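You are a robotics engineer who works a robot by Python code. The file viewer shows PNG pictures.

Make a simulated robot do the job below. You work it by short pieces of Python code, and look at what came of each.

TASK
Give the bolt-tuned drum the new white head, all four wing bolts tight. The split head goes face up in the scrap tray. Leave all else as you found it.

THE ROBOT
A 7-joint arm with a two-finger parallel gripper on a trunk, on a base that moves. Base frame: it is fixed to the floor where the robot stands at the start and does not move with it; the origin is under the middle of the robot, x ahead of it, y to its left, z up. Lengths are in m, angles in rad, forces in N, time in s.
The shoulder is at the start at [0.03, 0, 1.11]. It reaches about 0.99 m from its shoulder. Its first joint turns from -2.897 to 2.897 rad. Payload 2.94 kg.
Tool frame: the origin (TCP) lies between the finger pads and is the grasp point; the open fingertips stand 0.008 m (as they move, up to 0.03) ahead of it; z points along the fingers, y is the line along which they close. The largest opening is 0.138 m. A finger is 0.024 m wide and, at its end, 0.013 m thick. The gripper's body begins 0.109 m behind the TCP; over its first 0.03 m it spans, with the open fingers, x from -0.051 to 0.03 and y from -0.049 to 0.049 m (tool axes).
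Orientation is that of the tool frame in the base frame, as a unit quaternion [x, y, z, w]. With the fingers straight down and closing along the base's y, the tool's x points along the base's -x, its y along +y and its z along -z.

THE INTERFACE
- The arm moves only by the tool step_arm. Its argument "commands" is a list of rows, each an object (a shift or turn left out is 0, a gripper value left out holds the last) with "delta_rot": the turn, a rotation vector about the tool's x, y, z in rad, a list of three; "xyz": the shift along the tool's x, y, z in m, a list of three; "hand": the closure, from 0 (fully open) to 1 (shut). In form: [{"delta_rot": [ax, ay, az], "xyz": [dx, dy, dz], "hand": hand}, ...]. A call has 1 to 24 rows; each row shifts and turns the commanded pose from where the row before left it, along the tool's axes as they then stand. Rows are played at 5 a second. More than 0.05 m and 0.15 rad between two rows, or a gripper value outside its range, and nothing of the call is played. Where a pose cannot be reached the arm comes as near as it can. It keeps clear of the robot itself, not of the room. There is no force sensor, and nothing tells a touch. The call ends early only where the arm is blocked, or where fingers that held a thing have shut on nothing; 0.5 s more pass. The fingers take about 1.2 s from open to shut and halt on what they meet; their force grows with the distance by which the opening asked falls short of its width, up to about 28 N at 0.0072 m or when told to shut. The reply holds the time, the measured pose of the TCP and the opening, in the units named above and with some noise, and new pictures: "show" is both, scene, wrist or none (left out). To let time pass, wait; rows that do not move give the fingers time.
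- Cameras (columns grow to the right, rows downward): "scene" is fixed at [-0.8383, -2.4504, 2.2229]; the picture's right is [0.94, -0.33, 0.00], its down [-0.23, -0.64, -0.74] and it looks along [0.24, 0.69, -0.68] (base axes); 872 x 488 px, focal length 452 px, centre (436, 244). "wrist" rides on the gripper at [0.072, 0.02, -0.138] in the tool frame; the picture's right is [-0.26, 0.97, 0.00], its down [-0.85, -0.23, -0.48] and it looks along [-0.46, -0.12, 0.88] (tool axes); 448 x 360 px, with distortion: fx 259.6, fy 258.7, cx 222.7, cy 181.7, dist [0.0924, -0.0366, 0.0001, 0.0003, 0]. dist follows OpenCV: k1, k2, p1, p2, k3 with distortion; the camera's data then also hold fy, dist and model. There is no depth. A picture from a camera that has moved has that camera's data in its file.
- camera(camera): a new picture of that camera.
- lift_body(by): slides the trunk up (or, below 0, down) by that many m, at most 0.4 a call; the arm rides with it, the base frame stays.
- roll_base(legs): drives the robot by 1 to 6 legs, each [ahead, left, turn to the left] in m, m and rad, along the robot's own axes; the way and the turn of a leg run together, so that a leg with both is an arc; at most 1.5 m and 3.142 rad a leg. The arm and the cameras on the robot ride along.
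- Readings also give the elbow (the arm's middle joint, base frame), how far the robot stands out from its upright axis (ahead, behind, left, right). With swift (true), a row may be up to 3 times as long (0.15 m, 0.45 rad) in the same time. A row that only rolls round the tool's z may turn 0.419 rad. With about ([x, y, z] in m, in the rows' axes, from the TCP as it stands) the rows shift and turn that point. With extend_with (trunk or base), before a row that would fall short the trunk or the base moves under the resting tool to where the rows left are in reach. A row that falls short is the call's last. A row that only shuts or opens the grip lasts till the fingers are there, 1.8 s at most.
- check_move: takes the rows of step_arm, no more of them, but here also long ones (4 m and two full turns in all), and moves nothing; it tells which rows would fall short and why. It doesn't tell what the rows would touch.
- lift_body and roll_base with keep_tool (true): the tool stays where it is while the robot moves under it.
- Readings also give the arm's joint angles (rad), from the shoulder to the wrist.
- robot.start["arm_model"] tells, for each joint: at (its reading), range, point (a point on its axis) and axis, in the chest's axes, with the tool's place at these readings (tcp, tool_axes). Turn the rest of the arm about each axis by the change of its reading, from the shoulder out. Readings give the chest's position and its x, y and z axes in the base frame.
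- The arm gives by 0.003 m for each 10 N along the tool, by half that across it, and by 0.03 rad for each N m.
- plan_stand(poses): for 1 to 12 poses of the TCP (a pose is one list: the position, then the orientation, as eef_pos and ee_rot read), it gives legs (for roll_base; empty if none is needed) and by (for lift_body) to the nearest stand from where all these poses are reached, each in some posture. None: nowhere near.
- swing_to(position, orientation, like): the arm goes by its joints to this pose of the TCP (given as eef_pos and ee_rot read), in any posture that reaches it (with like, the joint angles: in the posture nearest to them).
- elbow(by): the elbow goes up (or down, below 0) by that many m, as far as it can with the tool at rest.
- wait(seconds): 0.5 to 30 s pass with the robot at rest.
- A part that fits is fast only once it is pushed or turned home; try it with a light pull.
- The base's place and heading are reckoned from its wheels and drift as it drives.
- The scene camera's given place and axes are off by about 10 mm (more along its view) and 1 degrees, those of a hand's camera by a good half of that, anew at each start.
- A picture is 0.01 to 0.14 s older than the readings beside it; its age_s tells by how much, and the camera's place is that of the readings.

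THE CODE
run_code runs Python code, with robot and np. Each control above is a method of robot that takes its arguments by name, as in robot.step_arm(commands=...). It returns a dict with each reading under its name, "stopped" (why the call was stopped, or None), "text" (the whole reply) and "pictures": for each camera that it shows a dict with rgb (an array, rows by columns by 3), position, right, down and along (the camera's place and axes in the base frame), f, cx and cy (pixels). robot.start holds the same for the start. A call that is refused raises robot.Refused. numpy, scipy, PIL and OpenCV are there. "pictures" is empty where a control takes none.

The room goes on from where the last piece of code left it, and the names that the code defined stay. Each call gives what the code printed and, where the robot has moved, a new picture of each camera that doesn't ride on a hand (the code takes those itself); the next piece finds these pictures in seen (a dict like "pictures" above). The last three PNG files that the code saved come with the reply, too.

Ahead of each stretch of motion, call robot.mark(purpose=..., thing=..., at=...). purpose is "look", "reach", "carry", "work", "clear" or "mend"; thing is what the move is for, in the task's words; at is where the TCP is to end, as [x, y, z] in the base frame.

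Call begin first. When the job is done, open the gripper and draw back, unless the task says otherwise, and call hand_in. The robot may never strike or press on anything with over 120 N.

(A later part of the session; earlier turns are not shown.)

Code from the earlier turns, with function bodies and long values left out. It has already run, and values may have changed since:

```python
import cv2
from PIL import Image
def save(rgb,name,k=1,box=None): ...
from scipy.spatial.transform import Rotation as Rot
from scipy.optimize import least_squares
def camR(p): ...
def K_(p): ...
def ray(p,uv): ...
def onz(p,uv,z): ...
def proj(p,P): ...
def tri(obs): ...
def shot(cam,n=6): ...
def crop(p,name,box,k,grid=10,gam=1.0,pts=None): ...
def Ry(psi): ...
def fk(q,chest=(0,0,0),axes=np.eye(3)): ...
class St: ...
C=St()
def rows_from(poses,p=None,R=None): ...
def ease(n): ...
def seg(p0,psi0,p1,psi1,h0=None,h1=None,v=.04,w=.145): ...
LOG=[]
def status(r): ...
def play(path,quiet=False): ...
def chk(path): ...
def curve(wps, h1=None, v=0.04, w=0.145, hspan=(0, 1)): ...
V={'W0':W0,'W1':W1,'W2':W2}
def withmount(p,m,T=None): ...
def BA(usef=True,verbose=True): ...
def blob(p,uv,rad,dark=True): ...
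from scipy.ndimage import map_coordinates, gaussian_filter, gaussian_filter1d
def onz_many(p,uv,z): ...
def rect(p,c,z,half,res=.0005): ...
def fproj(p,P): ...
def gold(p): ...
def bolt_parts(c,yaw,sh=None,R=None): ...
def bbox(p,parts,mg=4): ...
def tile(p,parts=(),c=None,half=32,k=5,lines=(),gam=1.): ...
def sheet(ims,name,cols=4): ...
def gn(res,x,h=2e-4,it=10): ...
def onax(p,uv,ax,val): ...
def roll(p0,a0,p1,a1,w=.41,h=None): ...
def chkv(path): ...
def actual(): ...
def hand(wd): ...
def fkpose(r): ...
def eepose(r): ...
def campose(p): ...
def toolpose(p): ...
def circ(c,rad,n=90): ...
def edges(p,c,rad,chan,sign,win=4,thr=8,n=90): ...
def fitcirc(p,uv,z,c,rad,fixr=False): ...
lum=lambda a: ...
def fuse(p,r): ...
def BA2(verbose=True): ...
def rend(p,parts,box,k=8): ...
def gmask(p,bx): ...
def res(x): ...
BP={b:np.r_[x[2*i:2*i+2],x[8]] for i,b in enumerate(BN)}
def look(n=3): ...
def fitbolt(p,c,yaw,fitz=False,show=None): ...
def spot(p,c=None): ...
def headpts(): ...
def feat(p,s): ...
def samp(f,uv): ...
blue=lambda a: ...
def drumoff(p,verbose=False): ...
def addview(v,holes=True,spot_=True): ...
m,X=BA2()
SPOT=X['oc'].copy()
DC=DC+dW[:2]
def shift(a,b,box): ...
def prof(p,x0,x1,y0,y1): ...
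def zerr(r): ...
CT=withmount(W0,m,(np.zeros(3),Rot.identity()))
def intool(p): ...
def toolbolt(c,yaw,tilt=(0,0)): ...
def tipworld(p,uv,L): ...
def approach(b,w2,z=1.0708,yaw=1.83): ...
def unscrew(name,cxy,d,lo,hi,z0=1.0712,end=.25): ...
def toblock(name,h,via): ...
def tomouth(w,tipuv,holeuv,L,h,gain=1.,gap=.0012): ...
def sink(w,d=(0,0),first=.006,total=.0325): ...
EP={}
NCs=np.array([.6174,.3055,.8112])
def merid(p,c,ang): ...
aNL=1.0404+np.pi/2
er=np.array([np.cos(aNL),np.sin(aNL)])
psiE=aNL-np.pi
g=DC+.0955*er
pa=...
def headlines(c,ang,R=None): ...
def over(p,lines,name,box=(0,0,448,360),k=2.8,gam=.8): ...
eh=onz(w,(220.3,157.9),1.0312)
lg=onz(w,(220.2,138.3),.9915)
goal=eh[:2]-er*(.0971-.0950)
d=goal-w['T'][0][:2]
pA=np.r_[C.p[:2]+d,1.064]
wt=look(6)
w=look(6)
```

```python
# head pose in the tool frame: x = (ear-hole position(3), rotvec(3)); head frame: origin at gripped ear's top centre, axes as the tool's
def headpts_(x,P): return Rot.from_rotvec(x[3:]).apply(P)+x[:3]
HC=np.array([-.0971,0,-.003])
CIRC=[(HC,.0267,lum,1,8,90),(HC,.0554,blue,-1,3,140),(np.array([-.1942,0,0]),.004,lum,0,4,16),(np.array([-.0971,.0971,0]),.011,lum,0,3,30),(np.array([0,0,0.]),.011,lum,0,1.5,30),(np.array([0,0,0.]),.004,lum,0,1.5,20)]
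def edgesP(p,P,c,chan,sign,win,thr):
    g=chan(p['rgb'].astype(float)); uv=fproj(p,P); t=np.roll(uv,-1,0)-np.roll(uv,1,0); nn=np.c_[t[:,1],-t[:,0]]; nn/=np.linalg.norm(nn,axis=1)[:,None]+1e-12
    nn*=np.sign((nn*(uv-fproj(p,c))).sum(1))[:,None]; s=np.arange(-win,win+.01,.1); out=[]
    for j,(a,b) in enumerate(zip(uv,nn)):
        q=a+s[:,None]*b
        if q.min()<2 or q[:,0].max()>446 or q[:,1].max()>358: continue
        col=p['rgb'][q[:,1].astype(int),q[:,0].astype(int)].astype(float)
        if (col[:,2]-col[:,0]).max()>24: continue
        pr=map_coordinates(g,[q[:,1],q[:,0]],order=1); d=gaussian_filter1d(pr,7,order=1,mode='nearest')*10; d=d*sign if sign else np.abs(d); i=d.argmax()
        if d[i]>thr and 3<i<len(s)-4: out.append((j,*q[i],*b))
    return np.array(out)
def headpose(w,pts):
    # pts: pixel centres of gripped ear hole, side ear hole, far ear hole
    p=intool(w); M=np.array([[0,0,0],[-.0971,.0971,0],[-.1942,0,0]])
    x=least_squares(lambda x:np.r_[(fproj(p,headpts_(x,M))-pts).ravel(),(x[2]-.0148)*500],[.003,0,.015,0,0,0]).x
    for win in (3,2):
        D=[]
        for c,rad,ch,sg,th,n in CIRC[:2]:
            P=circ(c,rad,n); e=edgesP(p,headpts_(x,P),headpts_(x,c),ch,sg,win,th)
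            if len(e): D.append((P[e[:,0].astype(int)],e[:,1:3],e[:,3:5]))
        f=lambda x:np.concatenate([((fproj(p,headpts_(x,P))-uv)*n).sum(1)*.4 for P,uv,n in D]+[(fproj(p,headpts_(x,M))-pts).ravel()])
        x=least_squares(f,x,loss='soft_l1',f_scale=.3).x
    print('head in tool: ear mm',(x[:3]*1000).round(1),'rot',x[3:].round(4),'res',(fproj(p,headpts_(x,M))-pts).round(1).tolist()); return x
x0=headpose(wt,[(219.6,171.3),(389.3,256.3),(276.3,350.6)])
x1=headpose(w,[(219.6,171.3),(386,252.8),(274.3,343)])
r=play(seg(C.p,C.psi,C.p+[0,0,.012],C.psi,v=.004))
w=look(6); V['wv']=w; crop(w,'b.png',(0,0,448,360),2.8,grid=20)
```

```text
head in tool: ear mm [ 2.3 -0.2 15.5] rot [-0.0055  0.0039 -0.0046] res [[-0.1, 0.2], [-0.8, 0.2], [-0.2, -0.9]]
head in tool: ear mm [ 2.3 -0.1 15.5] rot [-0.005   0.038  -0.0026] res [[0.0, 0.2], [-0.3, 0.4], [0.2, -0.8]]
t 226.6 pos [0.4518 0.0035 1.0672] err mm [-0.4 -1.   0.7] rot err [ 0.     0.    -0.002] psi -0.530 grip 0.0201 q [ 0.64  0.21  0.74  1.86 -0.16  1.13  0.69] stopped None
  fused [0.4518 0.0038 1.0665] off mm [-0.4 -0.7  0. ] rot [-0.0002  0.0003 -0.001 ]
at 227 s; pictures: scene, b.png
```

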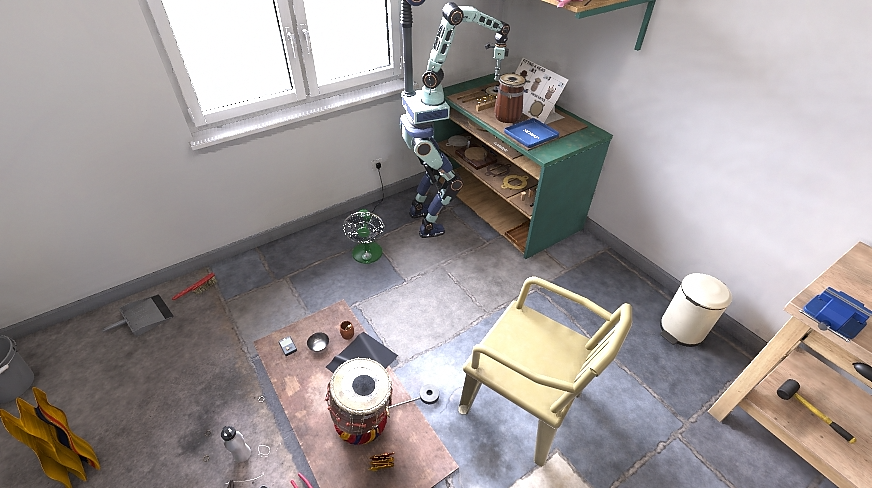

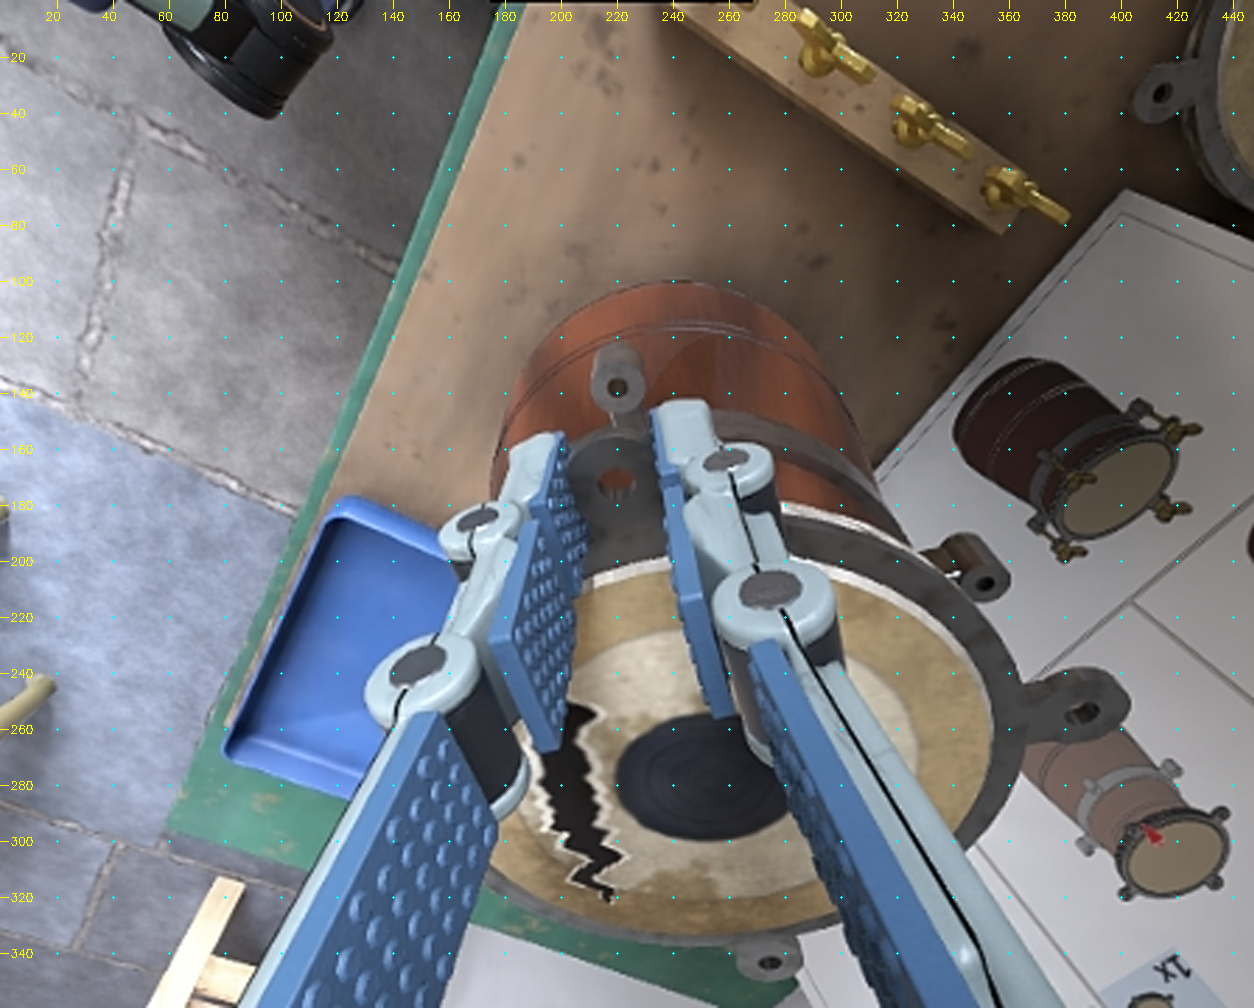

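```python
p=withmount(V['W1'],m); print([onz(p,uv,.817) for uv in ((44,88),(171,87.5),(182,200),(85,201))])
p=withmount(V['W0'],m); cs_=[onz(p,uv,.817) for uv in ((265.5,159),(308,239.5),(229.5,271),(177.5,204))]; print(cs_,np.mean(cs_,0))
TC=np.array([.570,-.290]); g=TC+.0948*er
p0=C.p.copy()
up=seg(p0,psiE,p0+[0,0,.02],psiE,v=.008)[:-1]
sv=C.p; C.p=up[-1][0]
pa=up+curve([(p0+[0,0,.028],psiE),([.462,-.08,1.105],psiE),([g[0]-.002,g[1]+.015,1.095],psiE),([g[0],g[1],1.03],psiE),([g[0],g[1],.845],psiE)],v=.03); C.p=sv
chk(pa); print(len(pa)); r=play(pa)
w=look(4); crop(w,'b.png',(0,0,448,360),2.8,grid=20)
```

```text
[array([ 0.4796, -0.4329,  0.817 ]), array([ 0.4199, -0.2042,  0.817 ]), array([ 0.6695, -0.1443,  0.817 ]), array([ 0.7246, -0.3659,  0.817 ])]
[array([ 0.4179, -0.2094,  0.817 ]), array([ 0.6677, -0.1476,  0.817 ]), array([ 0.7276, -0.3691,  0.817 ]), array([ 0.479 , -0.4323,  0.817 ])] [ 0.5731 -0.2896  0.817 ]
every row is in reach
22
t 231.3 pos [ 0.4875 -0.2437  0.8457] err mm [-0.7 -1.7  0.7] rot err [ 0.     0.    -0.002] psi -0.530 grip 0.0201 q [ 0.82  0.77  0.46  1.71 -0.46  0.77  0.39] stopped None
  fused [ 0.4871 -0.2438  0.8454] off mm [-1.1 -1.8  0.4] rot [-0.0003 -0.0002 -0.0013]
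at 231 s; pictures: scene, b.png
```

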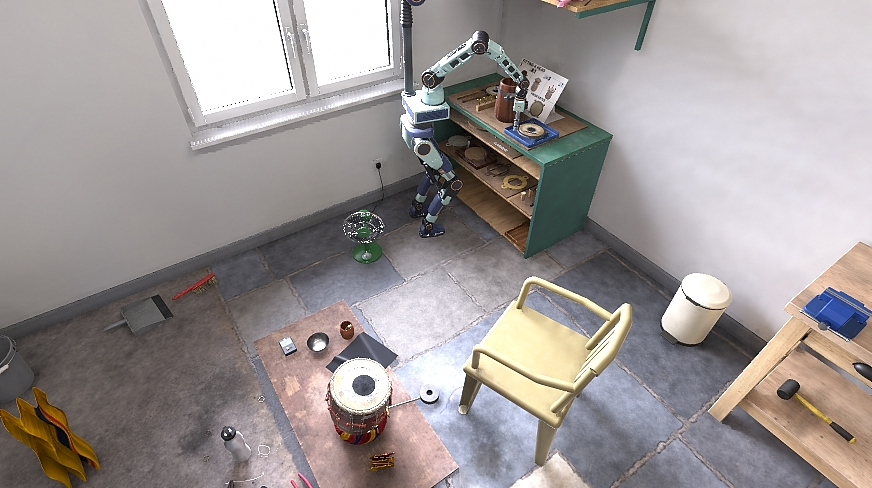

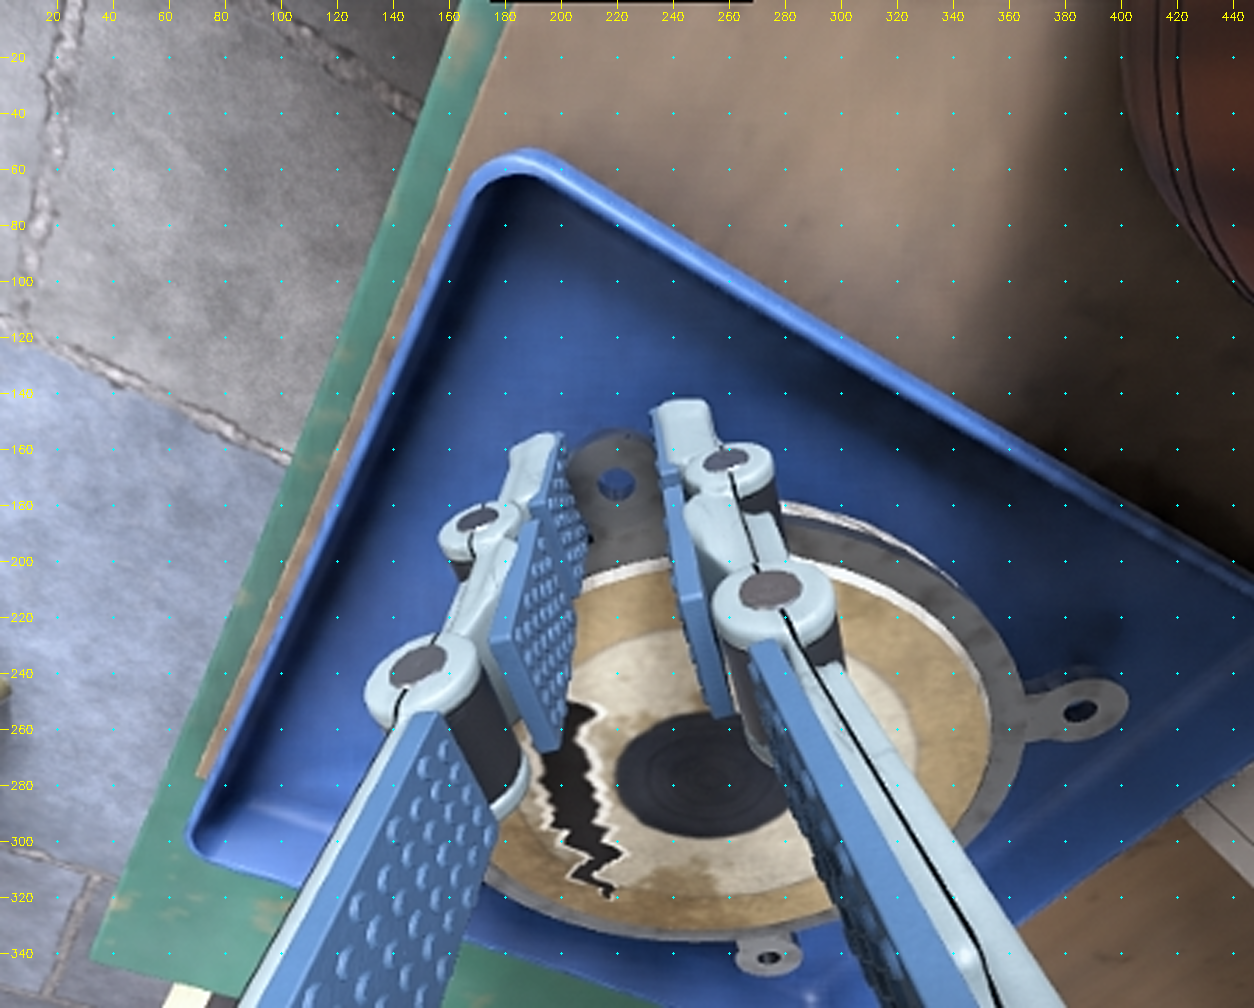

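```python
x1=headpose(w,[(219.6,171.6),(385.6,252.3),(274.2,341.2)])
r=play(seg(C.p,C.psi,[C.p[0],C.p[1],.830],C.psi,v=.006))
w=look(4)
fe=blob(w,(275,346),5); print(fe)
crop(w,'b.png',(190,140,420,360),4.5,grid=10)
```

```text
head in tool: ear mm [ 2.3 -0.1 15.5] rot [-0.0052  0.0467 -0.0028] res [[-0.0, -0.0], [-0.6, 0.1], [0.0, -0.9]]
t 232.5 pos [ 0.4882 -0.2439  0.8311] err mm [-0.  -1.9  1.1] rot err [-0.008 -0.014 -0.002] psi -0.530 grip 0.0201 q [ 0.81  0.79  0.44  1.72 -0.47  0.72  0.4 ] stopped None
  fused [ 0.4875 -0.2438  0.8307] off mm [-0.7 -1.7  0.7] rot [-0.008  -0.0127 -0.0014]
(np.float64(274.55), np.float64(342.95))
at 233 s; pictures: scene, b.png
```

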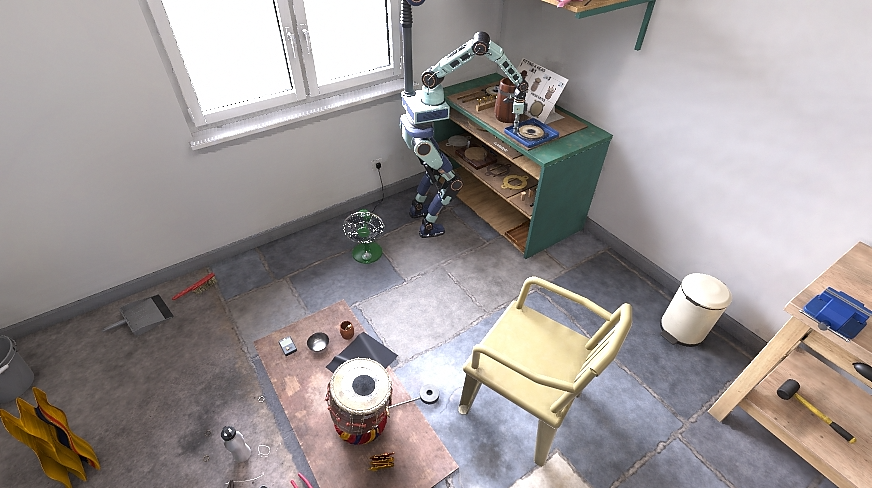

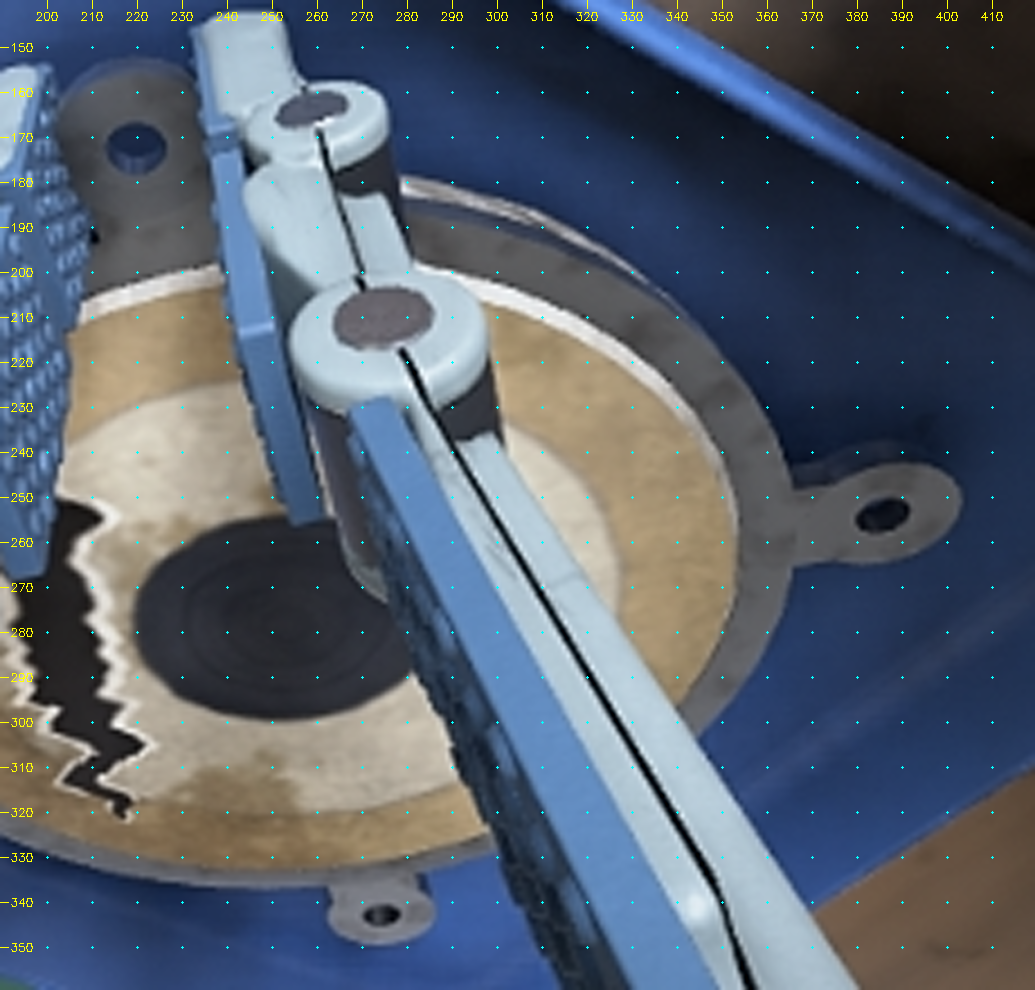

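```python
for o in ({'W2':(268,193),'wc':(44,145),'W3':(395.5,58)},{'W2':(289,202.5),'wc':(25,169),'W3':(436.5,31)}): print('rail end',*tri([(withmount(V[v],m),uv) for v,uv in o.items()]))
pA=C.p-[0,0,.002]
r=play([(pA,C.psi,None)])
robot.mark(purpose='clear',thing='split head',at=list(pA+[0,0,.08]))
r=play([(pA,C.psi,hand(.04))])
aE=2.652; erN=np.array([np.cos(aE),np.sin(aE)]); psiN=aE-np.pi; gN=NCs[:2]+.0965*erN
pa=curve([(pA+np.r_[er*.003,.05],psiE),([.48,-.238,1.06],psiE),([.465,-.17,1.125],psiE+.01),([.452,.0,1.13],psiE+.02)])
chk(pa); r=play(pa)
w=look(8); V['wx']=w; crop(w,'b.png',(0,0,448,360),2.8,grid=20,gam=.8)
```

```text
rail end [0.5139 0.2877 0.8052] [0.0012, 0.0002, 0.0011]
rail end [0.4986 0.3449 0.8067] [0.0008, 0.0004, 0.0011]
t 233.0 pos [ 0.4876 -0.2434  0.8296] err mm [-0.6 -1.4  1.6] rot err [-0.007 -0.011 -0.002] psi -0.530 grip 0.0201 q [ 0.81  0.79  0.44  1.72 -0.47  0.72  0.4 ] stopped None
t 233.8 pos [ 0.4876 -0.2427  0.8282] err mm [-0.6 -0.7  0.2] rot err [-0.002  0.001 -0.002] psi -0.530 grip 0.0397 q [ 0.81  0.8   0.44  1.71 -0.47  0.74  0.4 ] stopped None
every row is in reach
t 237.2 pos [0.451  0.0004 1.1312] err mm [-1.   0.4  1.2] rot err [-0.001 -0.004 -0.005] psi -0.510 grip 0.0397 q [ 0.68  0.14  0.75  1.73 -0.1   1.3   0.61] stopped None
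  fused [ 0.4507 -0.      1.1304] off mm [-1.3 -0.   0.4] rot [-0.0015 -0.0035 -0.0034]
at 237 s; pictures: scene, b.png
```

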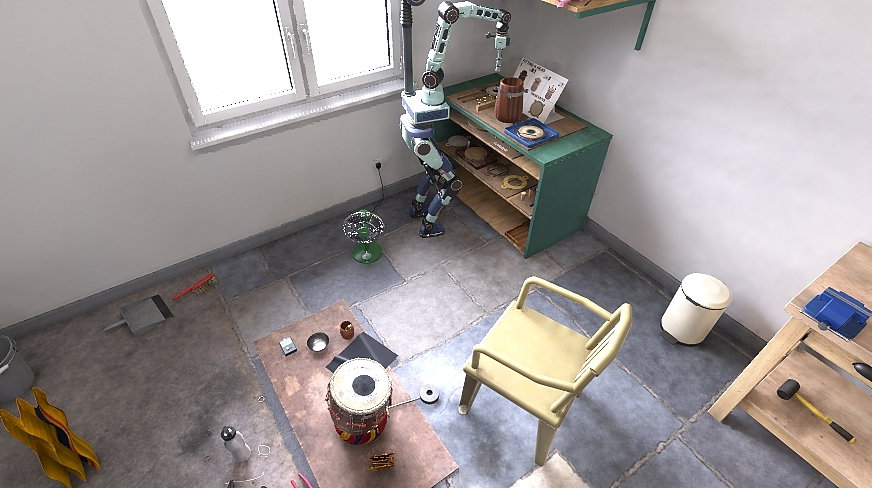

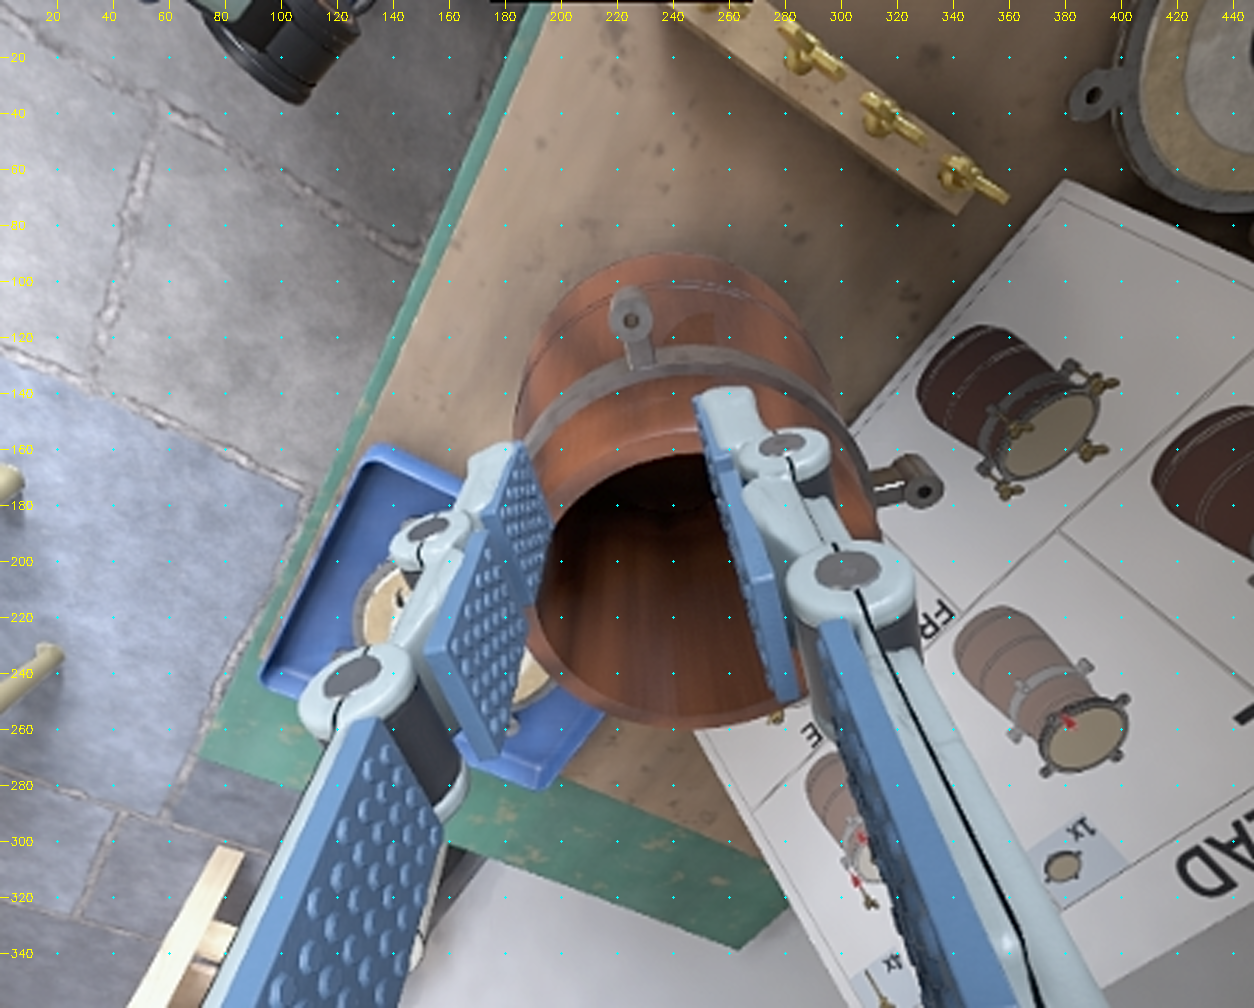

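```python
robot.mark(purpose='reach',thing='new white head',at=[gN[0],gN[1],.824])
pa=curve([([.49,.2,1.09],psiN-.01),([gN[0]-.003,gN[1]-.01,.97],psiN),([gN[0],gN[1],.90],psiN),([gN[0],gN[1],.848],psiN)])
chk(pa); r=play(pa)
w=look(8); V['wy']=w
over(w,headlines(NCs,aE),'a.png',gam=.7)
crop(w,'b.png',(180,120,265,190),12,grid=5,gam=.7,pts=fproj(w,EP['e2']))
p=V['wx']
for uv in ((240,154.5),(222,159),(250,260),(215,254),(196,243),(270,257.5)):
    print([ (z,round(float(np.linalg.norm(onz(p,uv,z)[:2]-DC)),4)) for z in (1.028,1.032)])
```

```text
every row is in reach
t 240.9 pos [0.5327 0.3528 0.8471] err mm [ 0.5  1.9 -0.9] rot err [-0.001  0.002 -0.001] psi -0.490 grip 0.0397 q [-0.26  1.03  0.63  1.26 -0.63  1.04  1.46] stopped None
  fused [0.5322 0.3521 0.8472] off mm [-0.   1.3 -0.8] rot [-0.0014  0.0005 -0.0014]
[(1.028, 0.0658), (1.032, 0.0676)]
[(1.028, 0.0663), (1.032, 0.0679)]
[(1.028, 0.0731), (1.032, 0.0689)]
[(1.028, 0.0728), (1.032, 0.0693)]
[(1.028, 0.0738), (1.032, 0.0711)]
[(1.028, 0.0746), (1.032, 0.0705)]
at 241 s; pictures: scene, a.png, b.png
```

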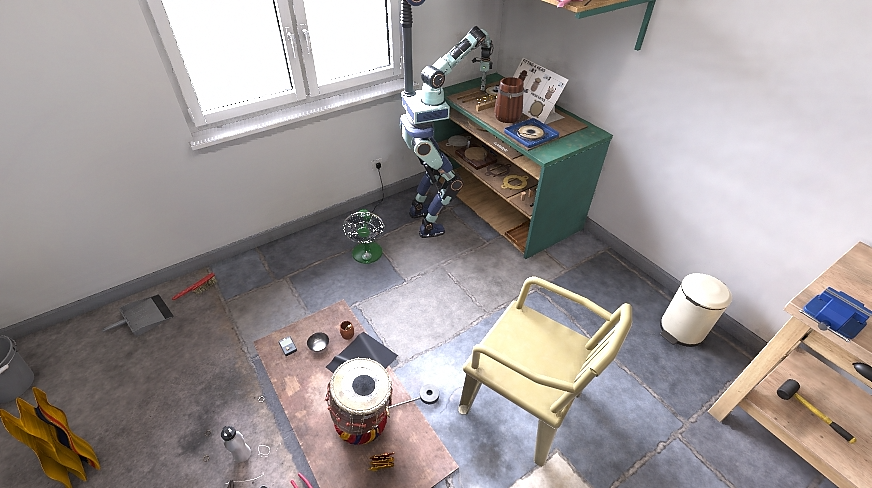

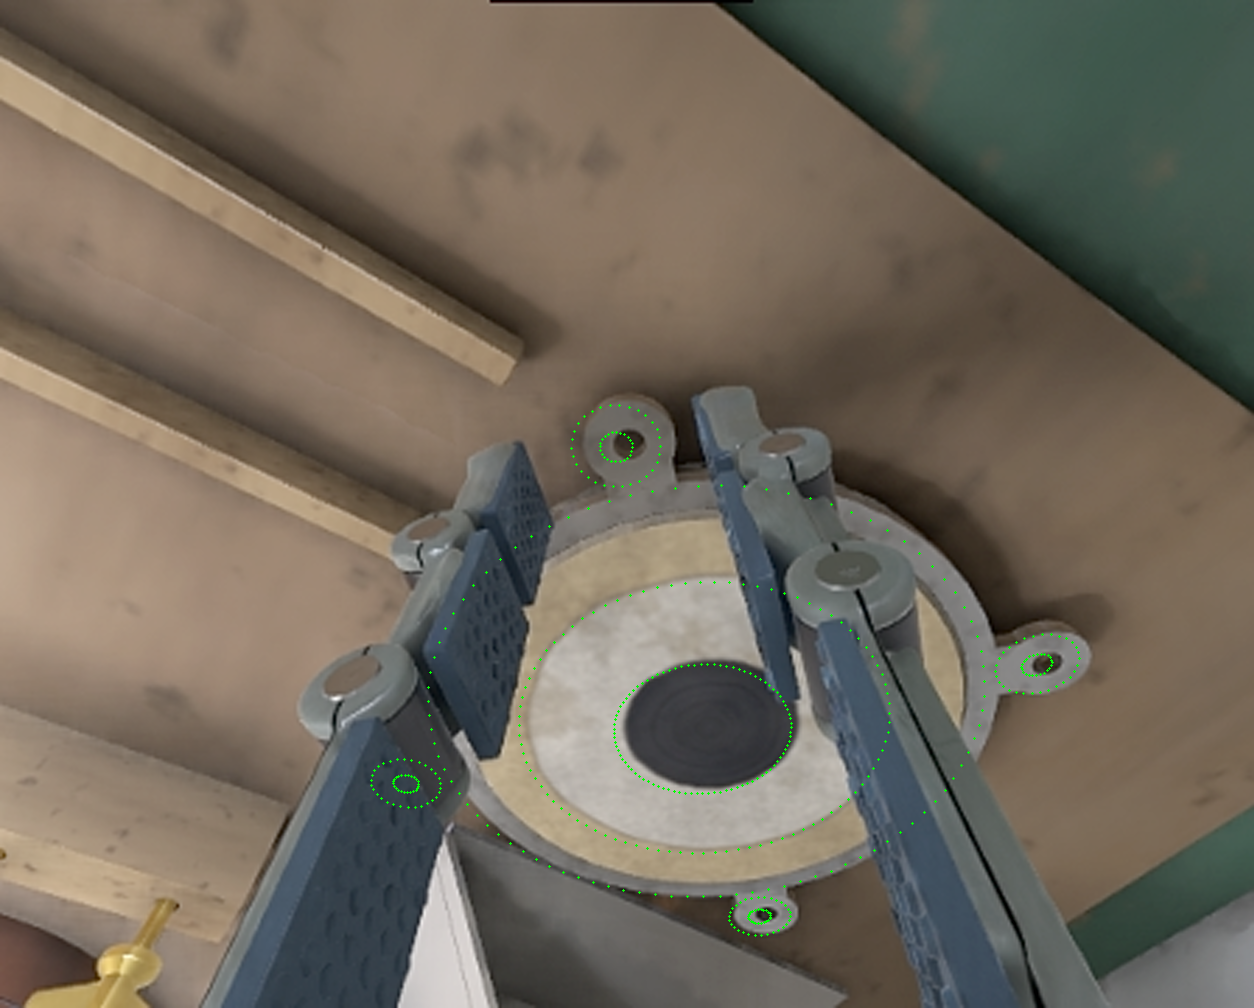

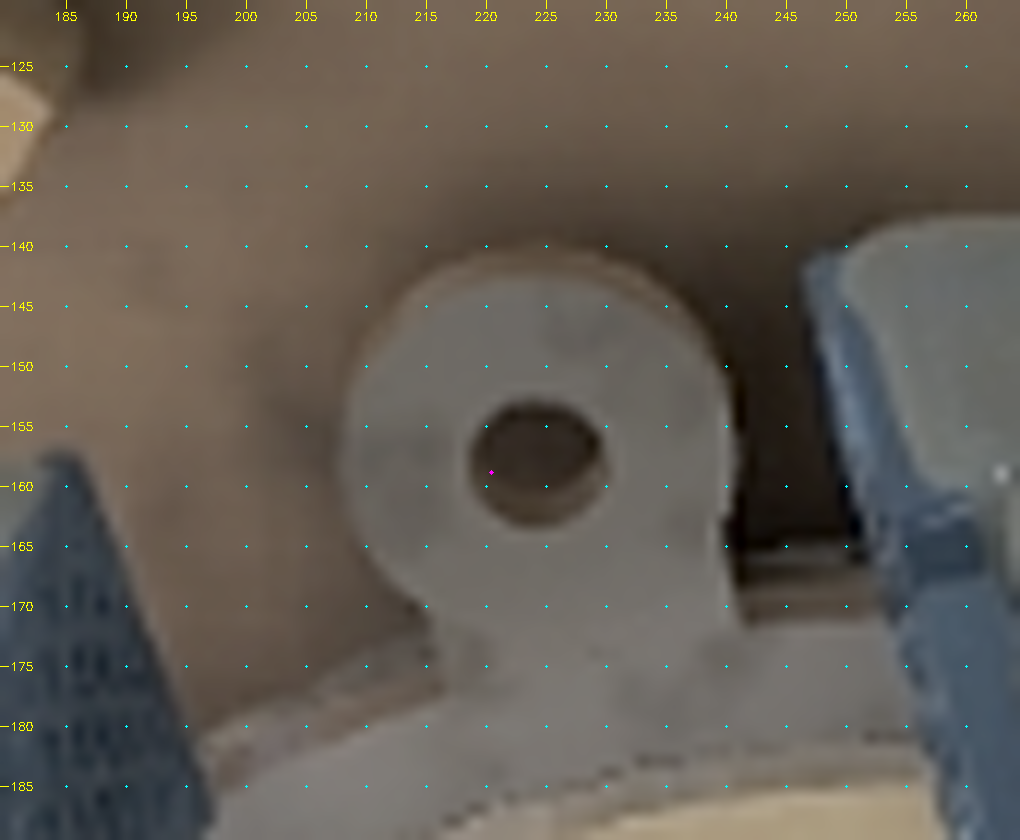

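```python
def flatpose(w,pts,z0):
    p=intool(w); M=np.array([[0,0,0],[-.0971,.0971,0],[-.1942,0,0]])
    ex=lambda y:np.r_[y[:3],0,0,y[3]]
    y=least_squares(lambda y:(fproj(p,headpts_(ex(y),M))-pts).ravel(),[0,0,z0,0]).x
    for win in (3,2):
        D=[]
        for c,rad,ch,sg,th,n in CIRC[:2]:
            P=circ(c,rad,n); e=edgesP(p,headpts_(ex(y),P),headpts_(ex(y),c),ch,sg,win,th)
            if len(e): D.append((P[e[:,0].astype(int)],e[:,1:3],e[:,3:5]))
        f=lambda y:np.concatenate([((fproj(p,headpts_(ex(y),P))-uv)*n).sum(1)*.3 for P,uv,n in D]+[(fproj(p,headpts_(ex(y),M))-pts).ravel()])
        y=least_squares(f,y,loss='soft_l1',f_scale=.3).x
    print('ear mm',(y[:3]*1000).round(1),'yaw',y[3].round(4),(fproj(p,headpts_(ex(y),M))-pts).round(1).tolist()); return y
y0=flatpose(V['wr'],[(220.3,157.9),(372,234.3),(272.2,325.5)],.039)
y1=flatpose(w,[(224.3,158.2),(373.3,236.7),(273,326.3)],.039)
d=C.R.apply([y1[0]-y0[0]+onax(CT,(220.3,157.9),2,.0388)[0]-.0016,y1[1],0]); dz=(y1[2]-y0[2])+.0388-.0158
print(d*1000,dz)
psiN2=C.psi-(y1[3]-y0[3])
pA=np.r_[C.p[:2]+d[:2],C.p[2]-.004]
r=play([(pA,psiN2,None)]+seg(pA,psiN2,np.r_[pA[:2],C.p[2]-dz],psiN2,v=.008))
w=look(8); V['wz']=w
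crop(w,'b.png',(180,130,265,200),12,grid=5,gam=.7,pts=[(219.8,170.3)])
```

```text
ear mm [ 0.6 -0.7 39.9] yaw -0.0074 [[-0.5, -0.0], [-1.6, 0.5], [-0.1, 0.0]]
ear mm [-0.7  2.2 41.2] yaw 0.0032 [[0.2, -0.4], [-1.1, -1.2], [-0.0, -1.4]]
[2.7981 1.031  0.    ] 0.02432888471252318
t 242.2 pos [0.5374 0.3514 0.8229] err mm [ 2.4 -0.5 -0.8] rot err [-0.002  0.    -0.001] psi -0.500 grip 0.0397 q [-0.27  1.07  0.61  1.25 -0.63  1.01  1.47] stopped None
  fused [0.5366 0.351  0.8228] off mm [ 1.5 -0.9 -0.9] rot [-0.0023  0.0008 -0.0006]
at 242 s; pictures: scene, b.png
```

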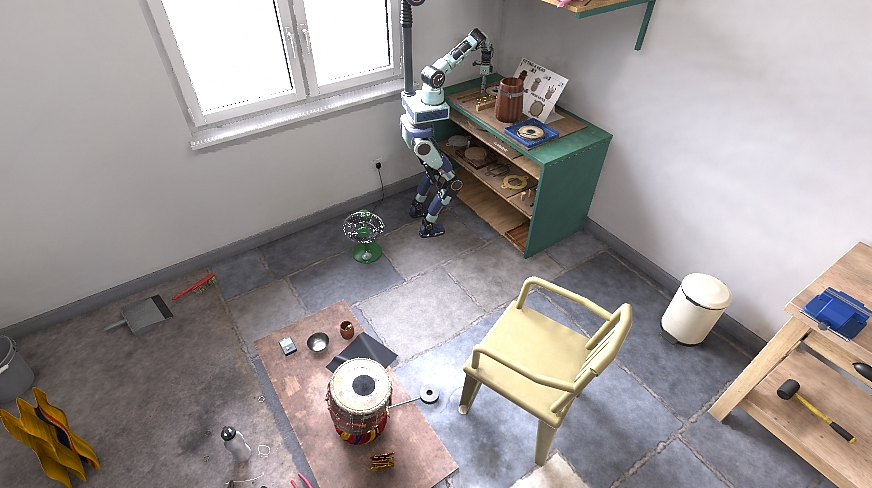

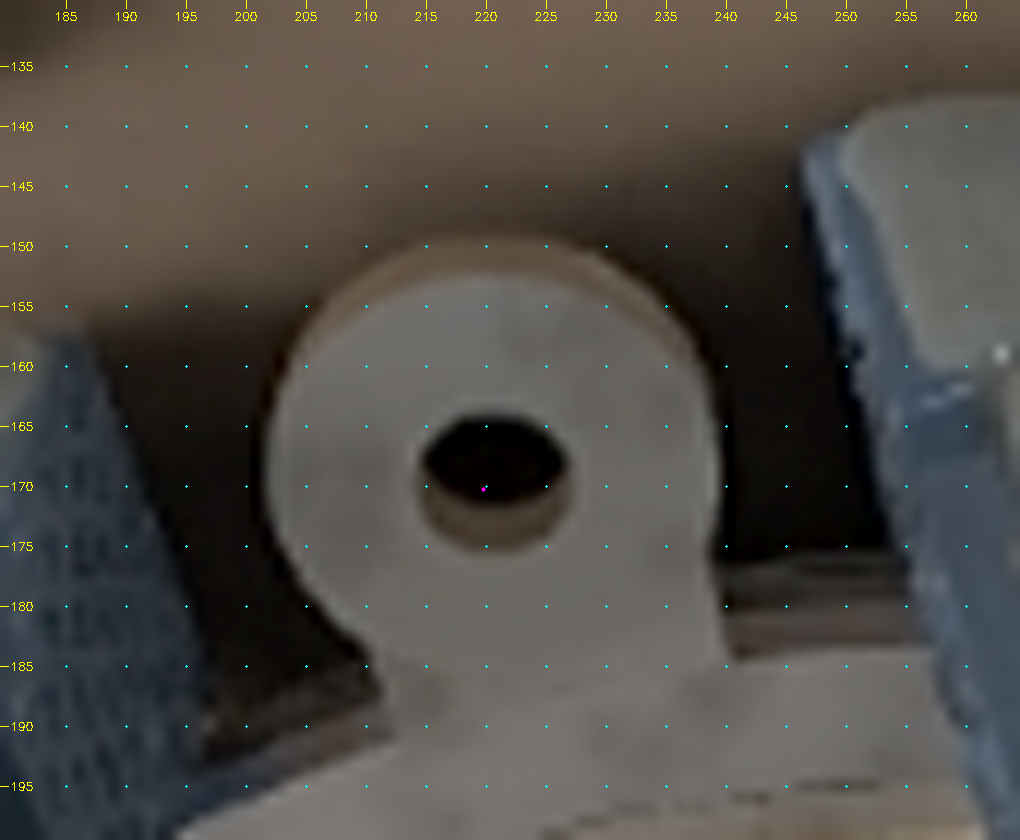

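```python
C.tilt=np.zeros(2)
def RT(psi,t): return Ry(psi)*Rot.from_rotvec([t[0],t[1],0])
def play(path,quiet=False,tilt=None,span=None):
    r=None; t0=C.tilt.copy(); t1=t0 if tilt is None else np.array(tilt,float); n=len(path) if span is None else span
    ts=[t0+(t1-t0)*min(1,(i+1)/n) for i in range(len(path))]
    for i in range(0,len(path),24):
        ch=path[i:i+24]; tt=ts[i:i+24]
        rows=rows_from([(P,RT(a,t),h) for (P,a,h),t in zip(ch,tt)])
        r=robot.step_arm(commands=rows)
        C.p=np.array(ch[-1][0]);C.psi=ch[-1][1];C.tilt=tt[-1];C.R=RT(C.psi,C.tilt)
        for _,_,h in ch:
            if h is not None: C.h=h
        LOG.append(r); C.r=r
        if not quiet or r['stopped']: status(r)
        if r['stopped']: print(r['text']); break
    return r
def chk(path):
    print(robot.check_move(commands=rows_from([(P,RT(a,C.tilt),h) for P,a,h in path]))['text'])
gD=DC+.0948*er
robot.mark(purpose='carry',thing='new white head',at=[gD[0],gD[1],1.046])
r=play([(C.p,C.psi,1.)])
if .017<r['grip_width']<.023:
    r=play(seg(C.p,C.psi,C.p+[-.002,.003,.05],C.psi,v=.012),tilt=(0,-.04),span=3)
w=look(8); V['xa']=w; crop(w,'b.png',(190,140,420,360),4.5,grid=10,gam=.7)
```

```text
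t 242.9 pos [0.5373 0.3516 0.823 ] err mm [ 2.3 -0.3 -0.7] rot err [-0.002  0.     0.001] psi -0.500 grip 0.0203 q [-0.27  1.07  0.61  1.25 -0.63  1.01  1.47] stopped None
t 244.3 pos [0.5333 0.3534 0.8714] err mm [ 0.3 -1.5 -2.3] rot err [-0.002 -0.001 -0.003] psi -0.500 grip 0.0001 q [-0.28  0.99  0.63  1.27 -0.65  1.07  1.5 ] stopped stopped in row 6: the held thing left the tool; the commanded pose is now the measured one
time_s: 244.3
eef_pos: [0.5333, 0.3534, 0.8714]
ee_rot: [0.249, 0.968, -0.006, 0.02]
grip_width: 0.0001
joint angles: [-0.276, 0.986, 0.634, 1.271, -0.648, 1.07, 1.501]
elbow: [0.3264, 0.1041, 1.2854]
joints allow a turn about the tool's z of: [2.269, -4.712]
trunk travel left (down, up): [-0.33, 0.123]
robot x, y, heading: [0.0024, 0.0024, -0.004]
stands out: [0.582, 0.283, 0.432, 0.283]
chest position: [-0.0006, -0.0002, 1.1096]
chest axes: [[1.0, 0.0, 0.0], [0.0, 1.0, 0.0001], [0.0, -0.0001, 1.0]]
stopped in row 6: the held thing left the tool; the commanded pose is now the measured one
  fused [0.5333 0.3536 0.8714] off mm [ 0.3 -1.3 -2.3] rot [-0.0032 -0.0018 -0.001 ]
at 244 s; pictures: scene, b.png
```

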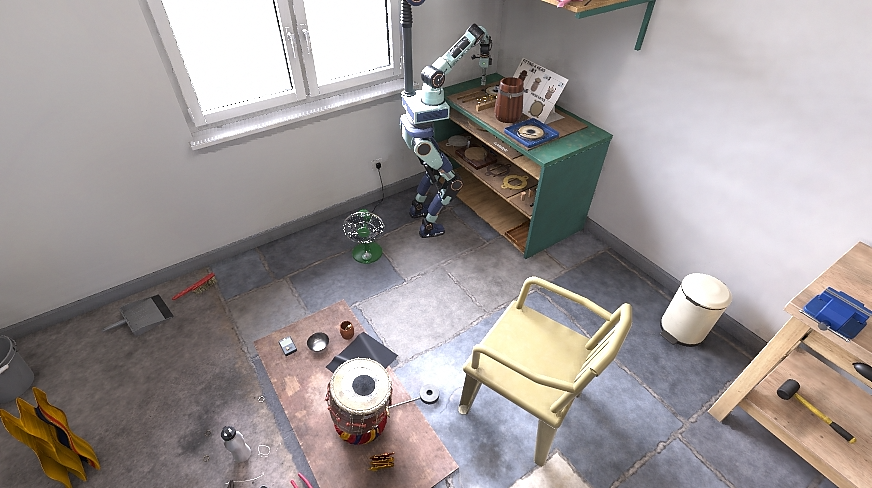

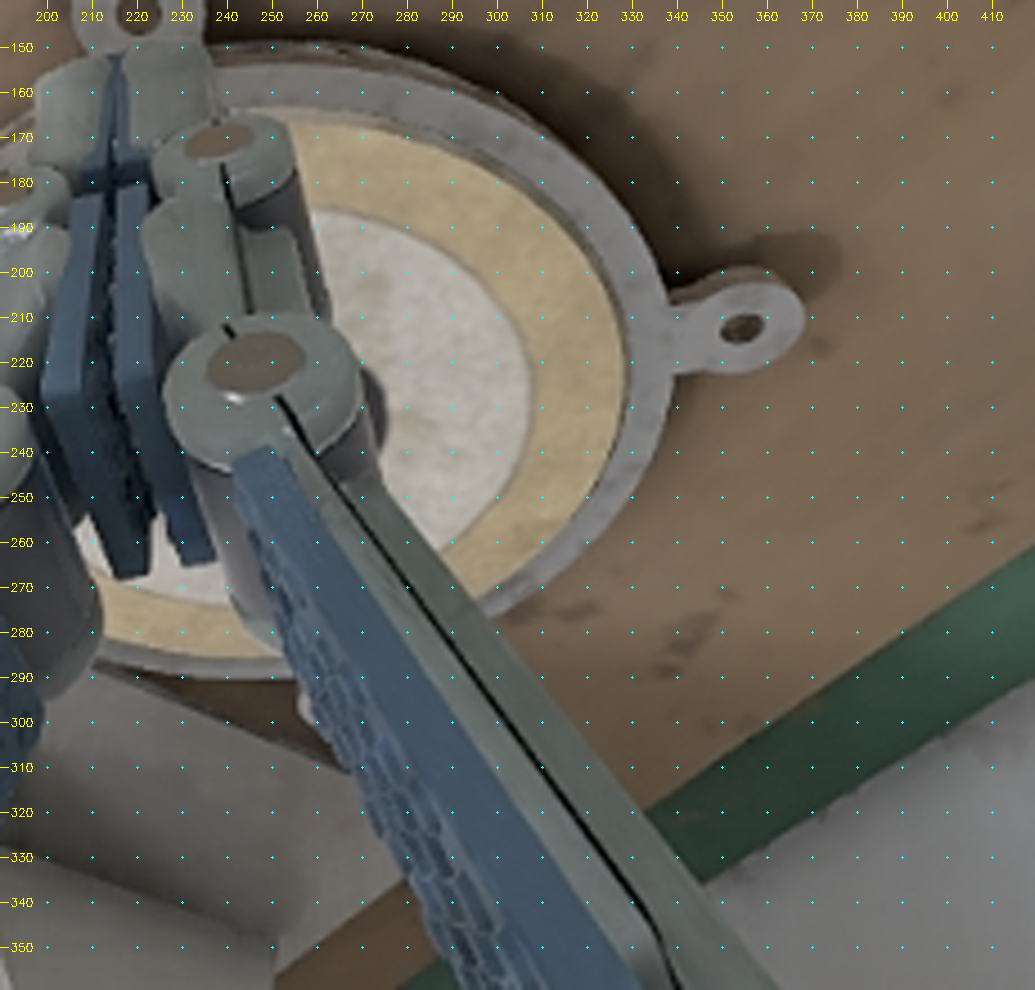

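```python
C.p=w['T'][0].copy()
over(w,headlines(NCs,aE),'a.png',gam=.7)
wz=V['wz']; over(wz,headlines(NCs,aE),'b.png',gam=.7)
print(onz(w,(220.3,143),.8085),onz(w,(354.5,212.3),.8085))
print(onz(wz,(220.7,169.7),.8085))
wy=V['wy'];print(onz(wy,(224.3,158.2),.8085),onz(wy,(373.3,236.7),.8085))
for rr in LOG[-4:]: print(rr['time_s'],rr['grip_width'],rr['chest position'],rr['eef_pos'])
```

```text
[0.5332 0.3535 0.8085] [0.6638 0.3922 0.8085]
[0.5336 0.3538 0.8085]
[0.5332 0.3542 0.8085] [0.6642 0.3933 0.8085]
240.9 0.0397 [-0.0007, -0.0002, 1.1093] [0.5327, 0.3528, 0.8471]
242.2 0.0397 [-0.0006, -0.0001, 1.1093] [0.5374, 0.3514, 0.8229]
242.9 0.0203 [-0.0006, -0.0001, 1.1093] [0.5373, 0.3516, 0.823]
244.3 0.0001 [-0.0006, -0.0002, 1.1096] [0.5333, 0.3534, 0.8714]
at 244 s; pictures: a.png, b.png
```

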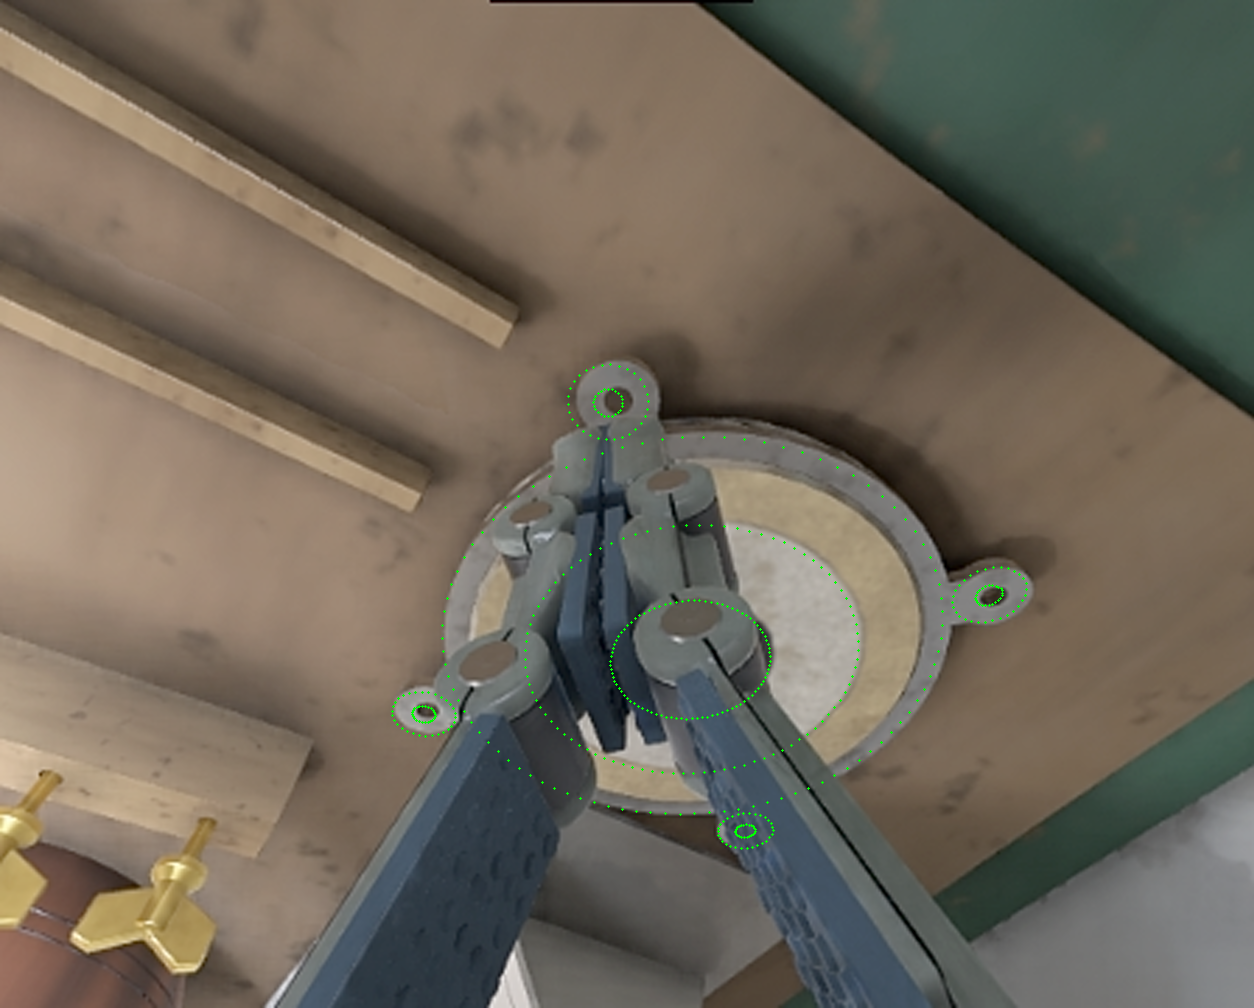

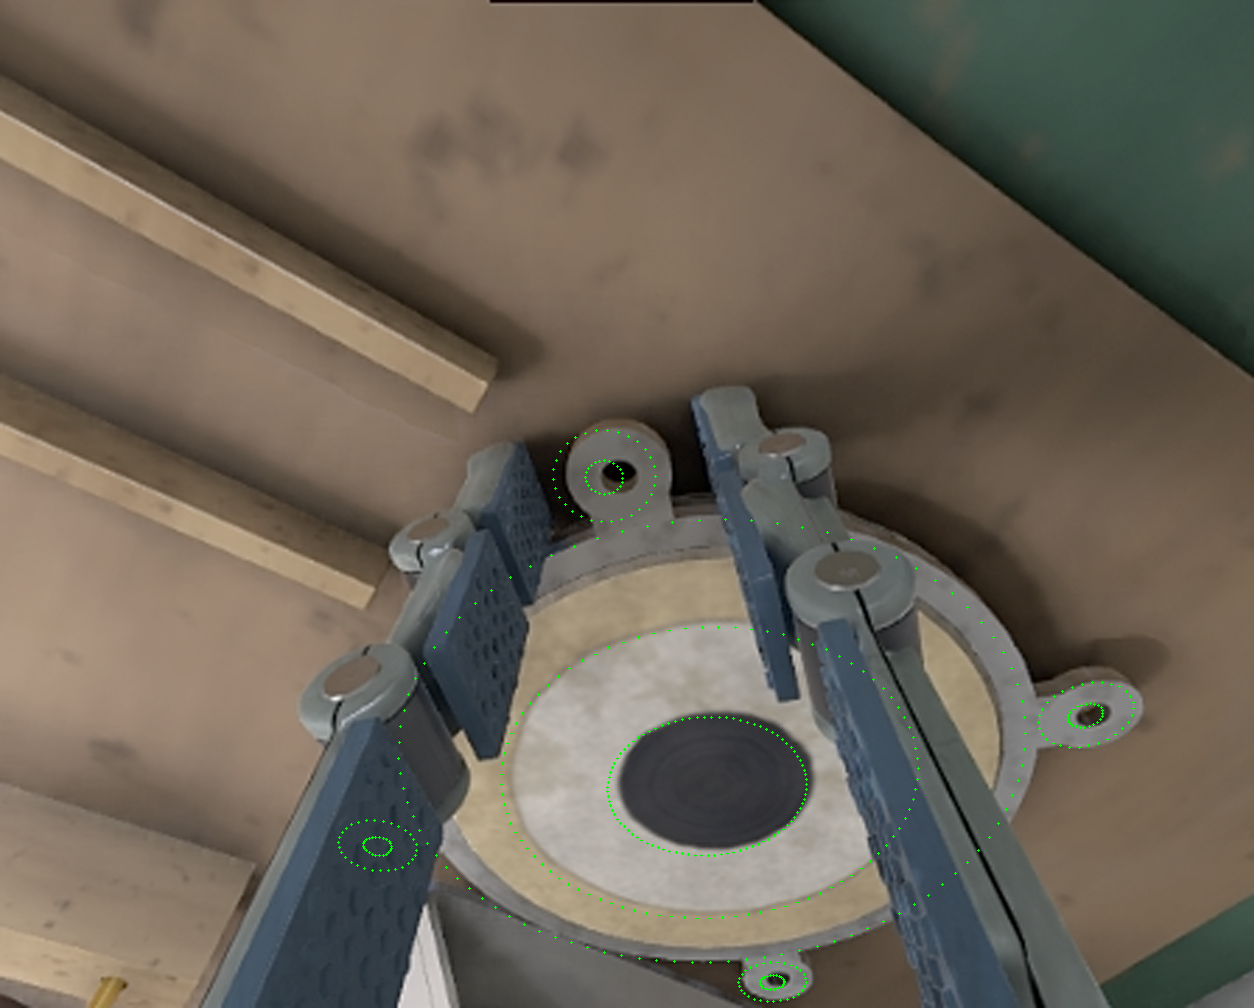

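```python
def rshift(pa,pb,c,z,half,res=.00025):
    A=[rect(p,c,z,half,res).mean(2).astype(np.float32) for p in (pa,pb)]
    cc,Wm=cv2.findTransformECC(A[0],A[1],np.eye(2,3,dtype=np.float32),cv2.MOTION_TRANSLATION,(3,200,1e-6),None,5)
    return (-Wm[::-1,2]*res*1000).round(2),round(cc,3)
xa=V['xa']
for nm,pb in (('wz',wz),('xa',xa)):
    for n,uv,z,hf in (('rail2',(180,129),.806,.012),('stain',(195,52),.794,.022),('ear',(224.3,154),.8085,.010),('side ear',(373.3,236.7),.8085,.014),('stain2',(431,283),.794,.015)):
        c=onz(wy,uv,z)
        try: print(nm,n,c,rshift(wy,pb,c,z,hf))
        except Exception as e: print(nm,n,'fail')
S1=shot('scene',10); crop(S1,'a.png',(440,50,590,160),8,gam=.8)
sheet([(255*(rect(p,[.6,.35],.8085,.13,.0005)/255.)**.7).astype(np.uint8) for p in (wy,xa)],'b.png',2)
```

```text
wz rail2 [0.4989 0.3465 0.806 ] (array([ 0.66, -0.33], dtype=float32), 0.973)
wz stain [0.4747 0.3847 0.794 ] (array([ 3.55, -4.48], dtype=float32), 0.913)
wz ear [0.5309 0.3563 0.8085] (array([ 0.54, -0.31], dtype=float32), 0.942)
wz side ear [0.6642 0.3933 0.8085] (array([-0.4 , -0.78], dtype=float32), 0.991)
wz stain2 fail
xa rail2 [0.4989 0.3465 0.806 ] (array([-0.7 , -0.81], dtype=float32), 0.993)
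xa stain [0.4747 0.3847 0.794 ] (array([-0.  , -1.42], dtype=float32), 0.987)
xa ear [0.5309 0.3563 0.8085] (array([-0.06, -0.59], dtype=float32), 0.904)
xa side ear [0.6642 0.3933 0.8085] (array([-0.03, -1.42], dtype=float32), 0.991)
xa stain2 [0.7668 0.4031 0.794 ] (array([12.83, -3.52], dtype=float32), 0.369)
at 244 s; pictures: a.png, b.png
```

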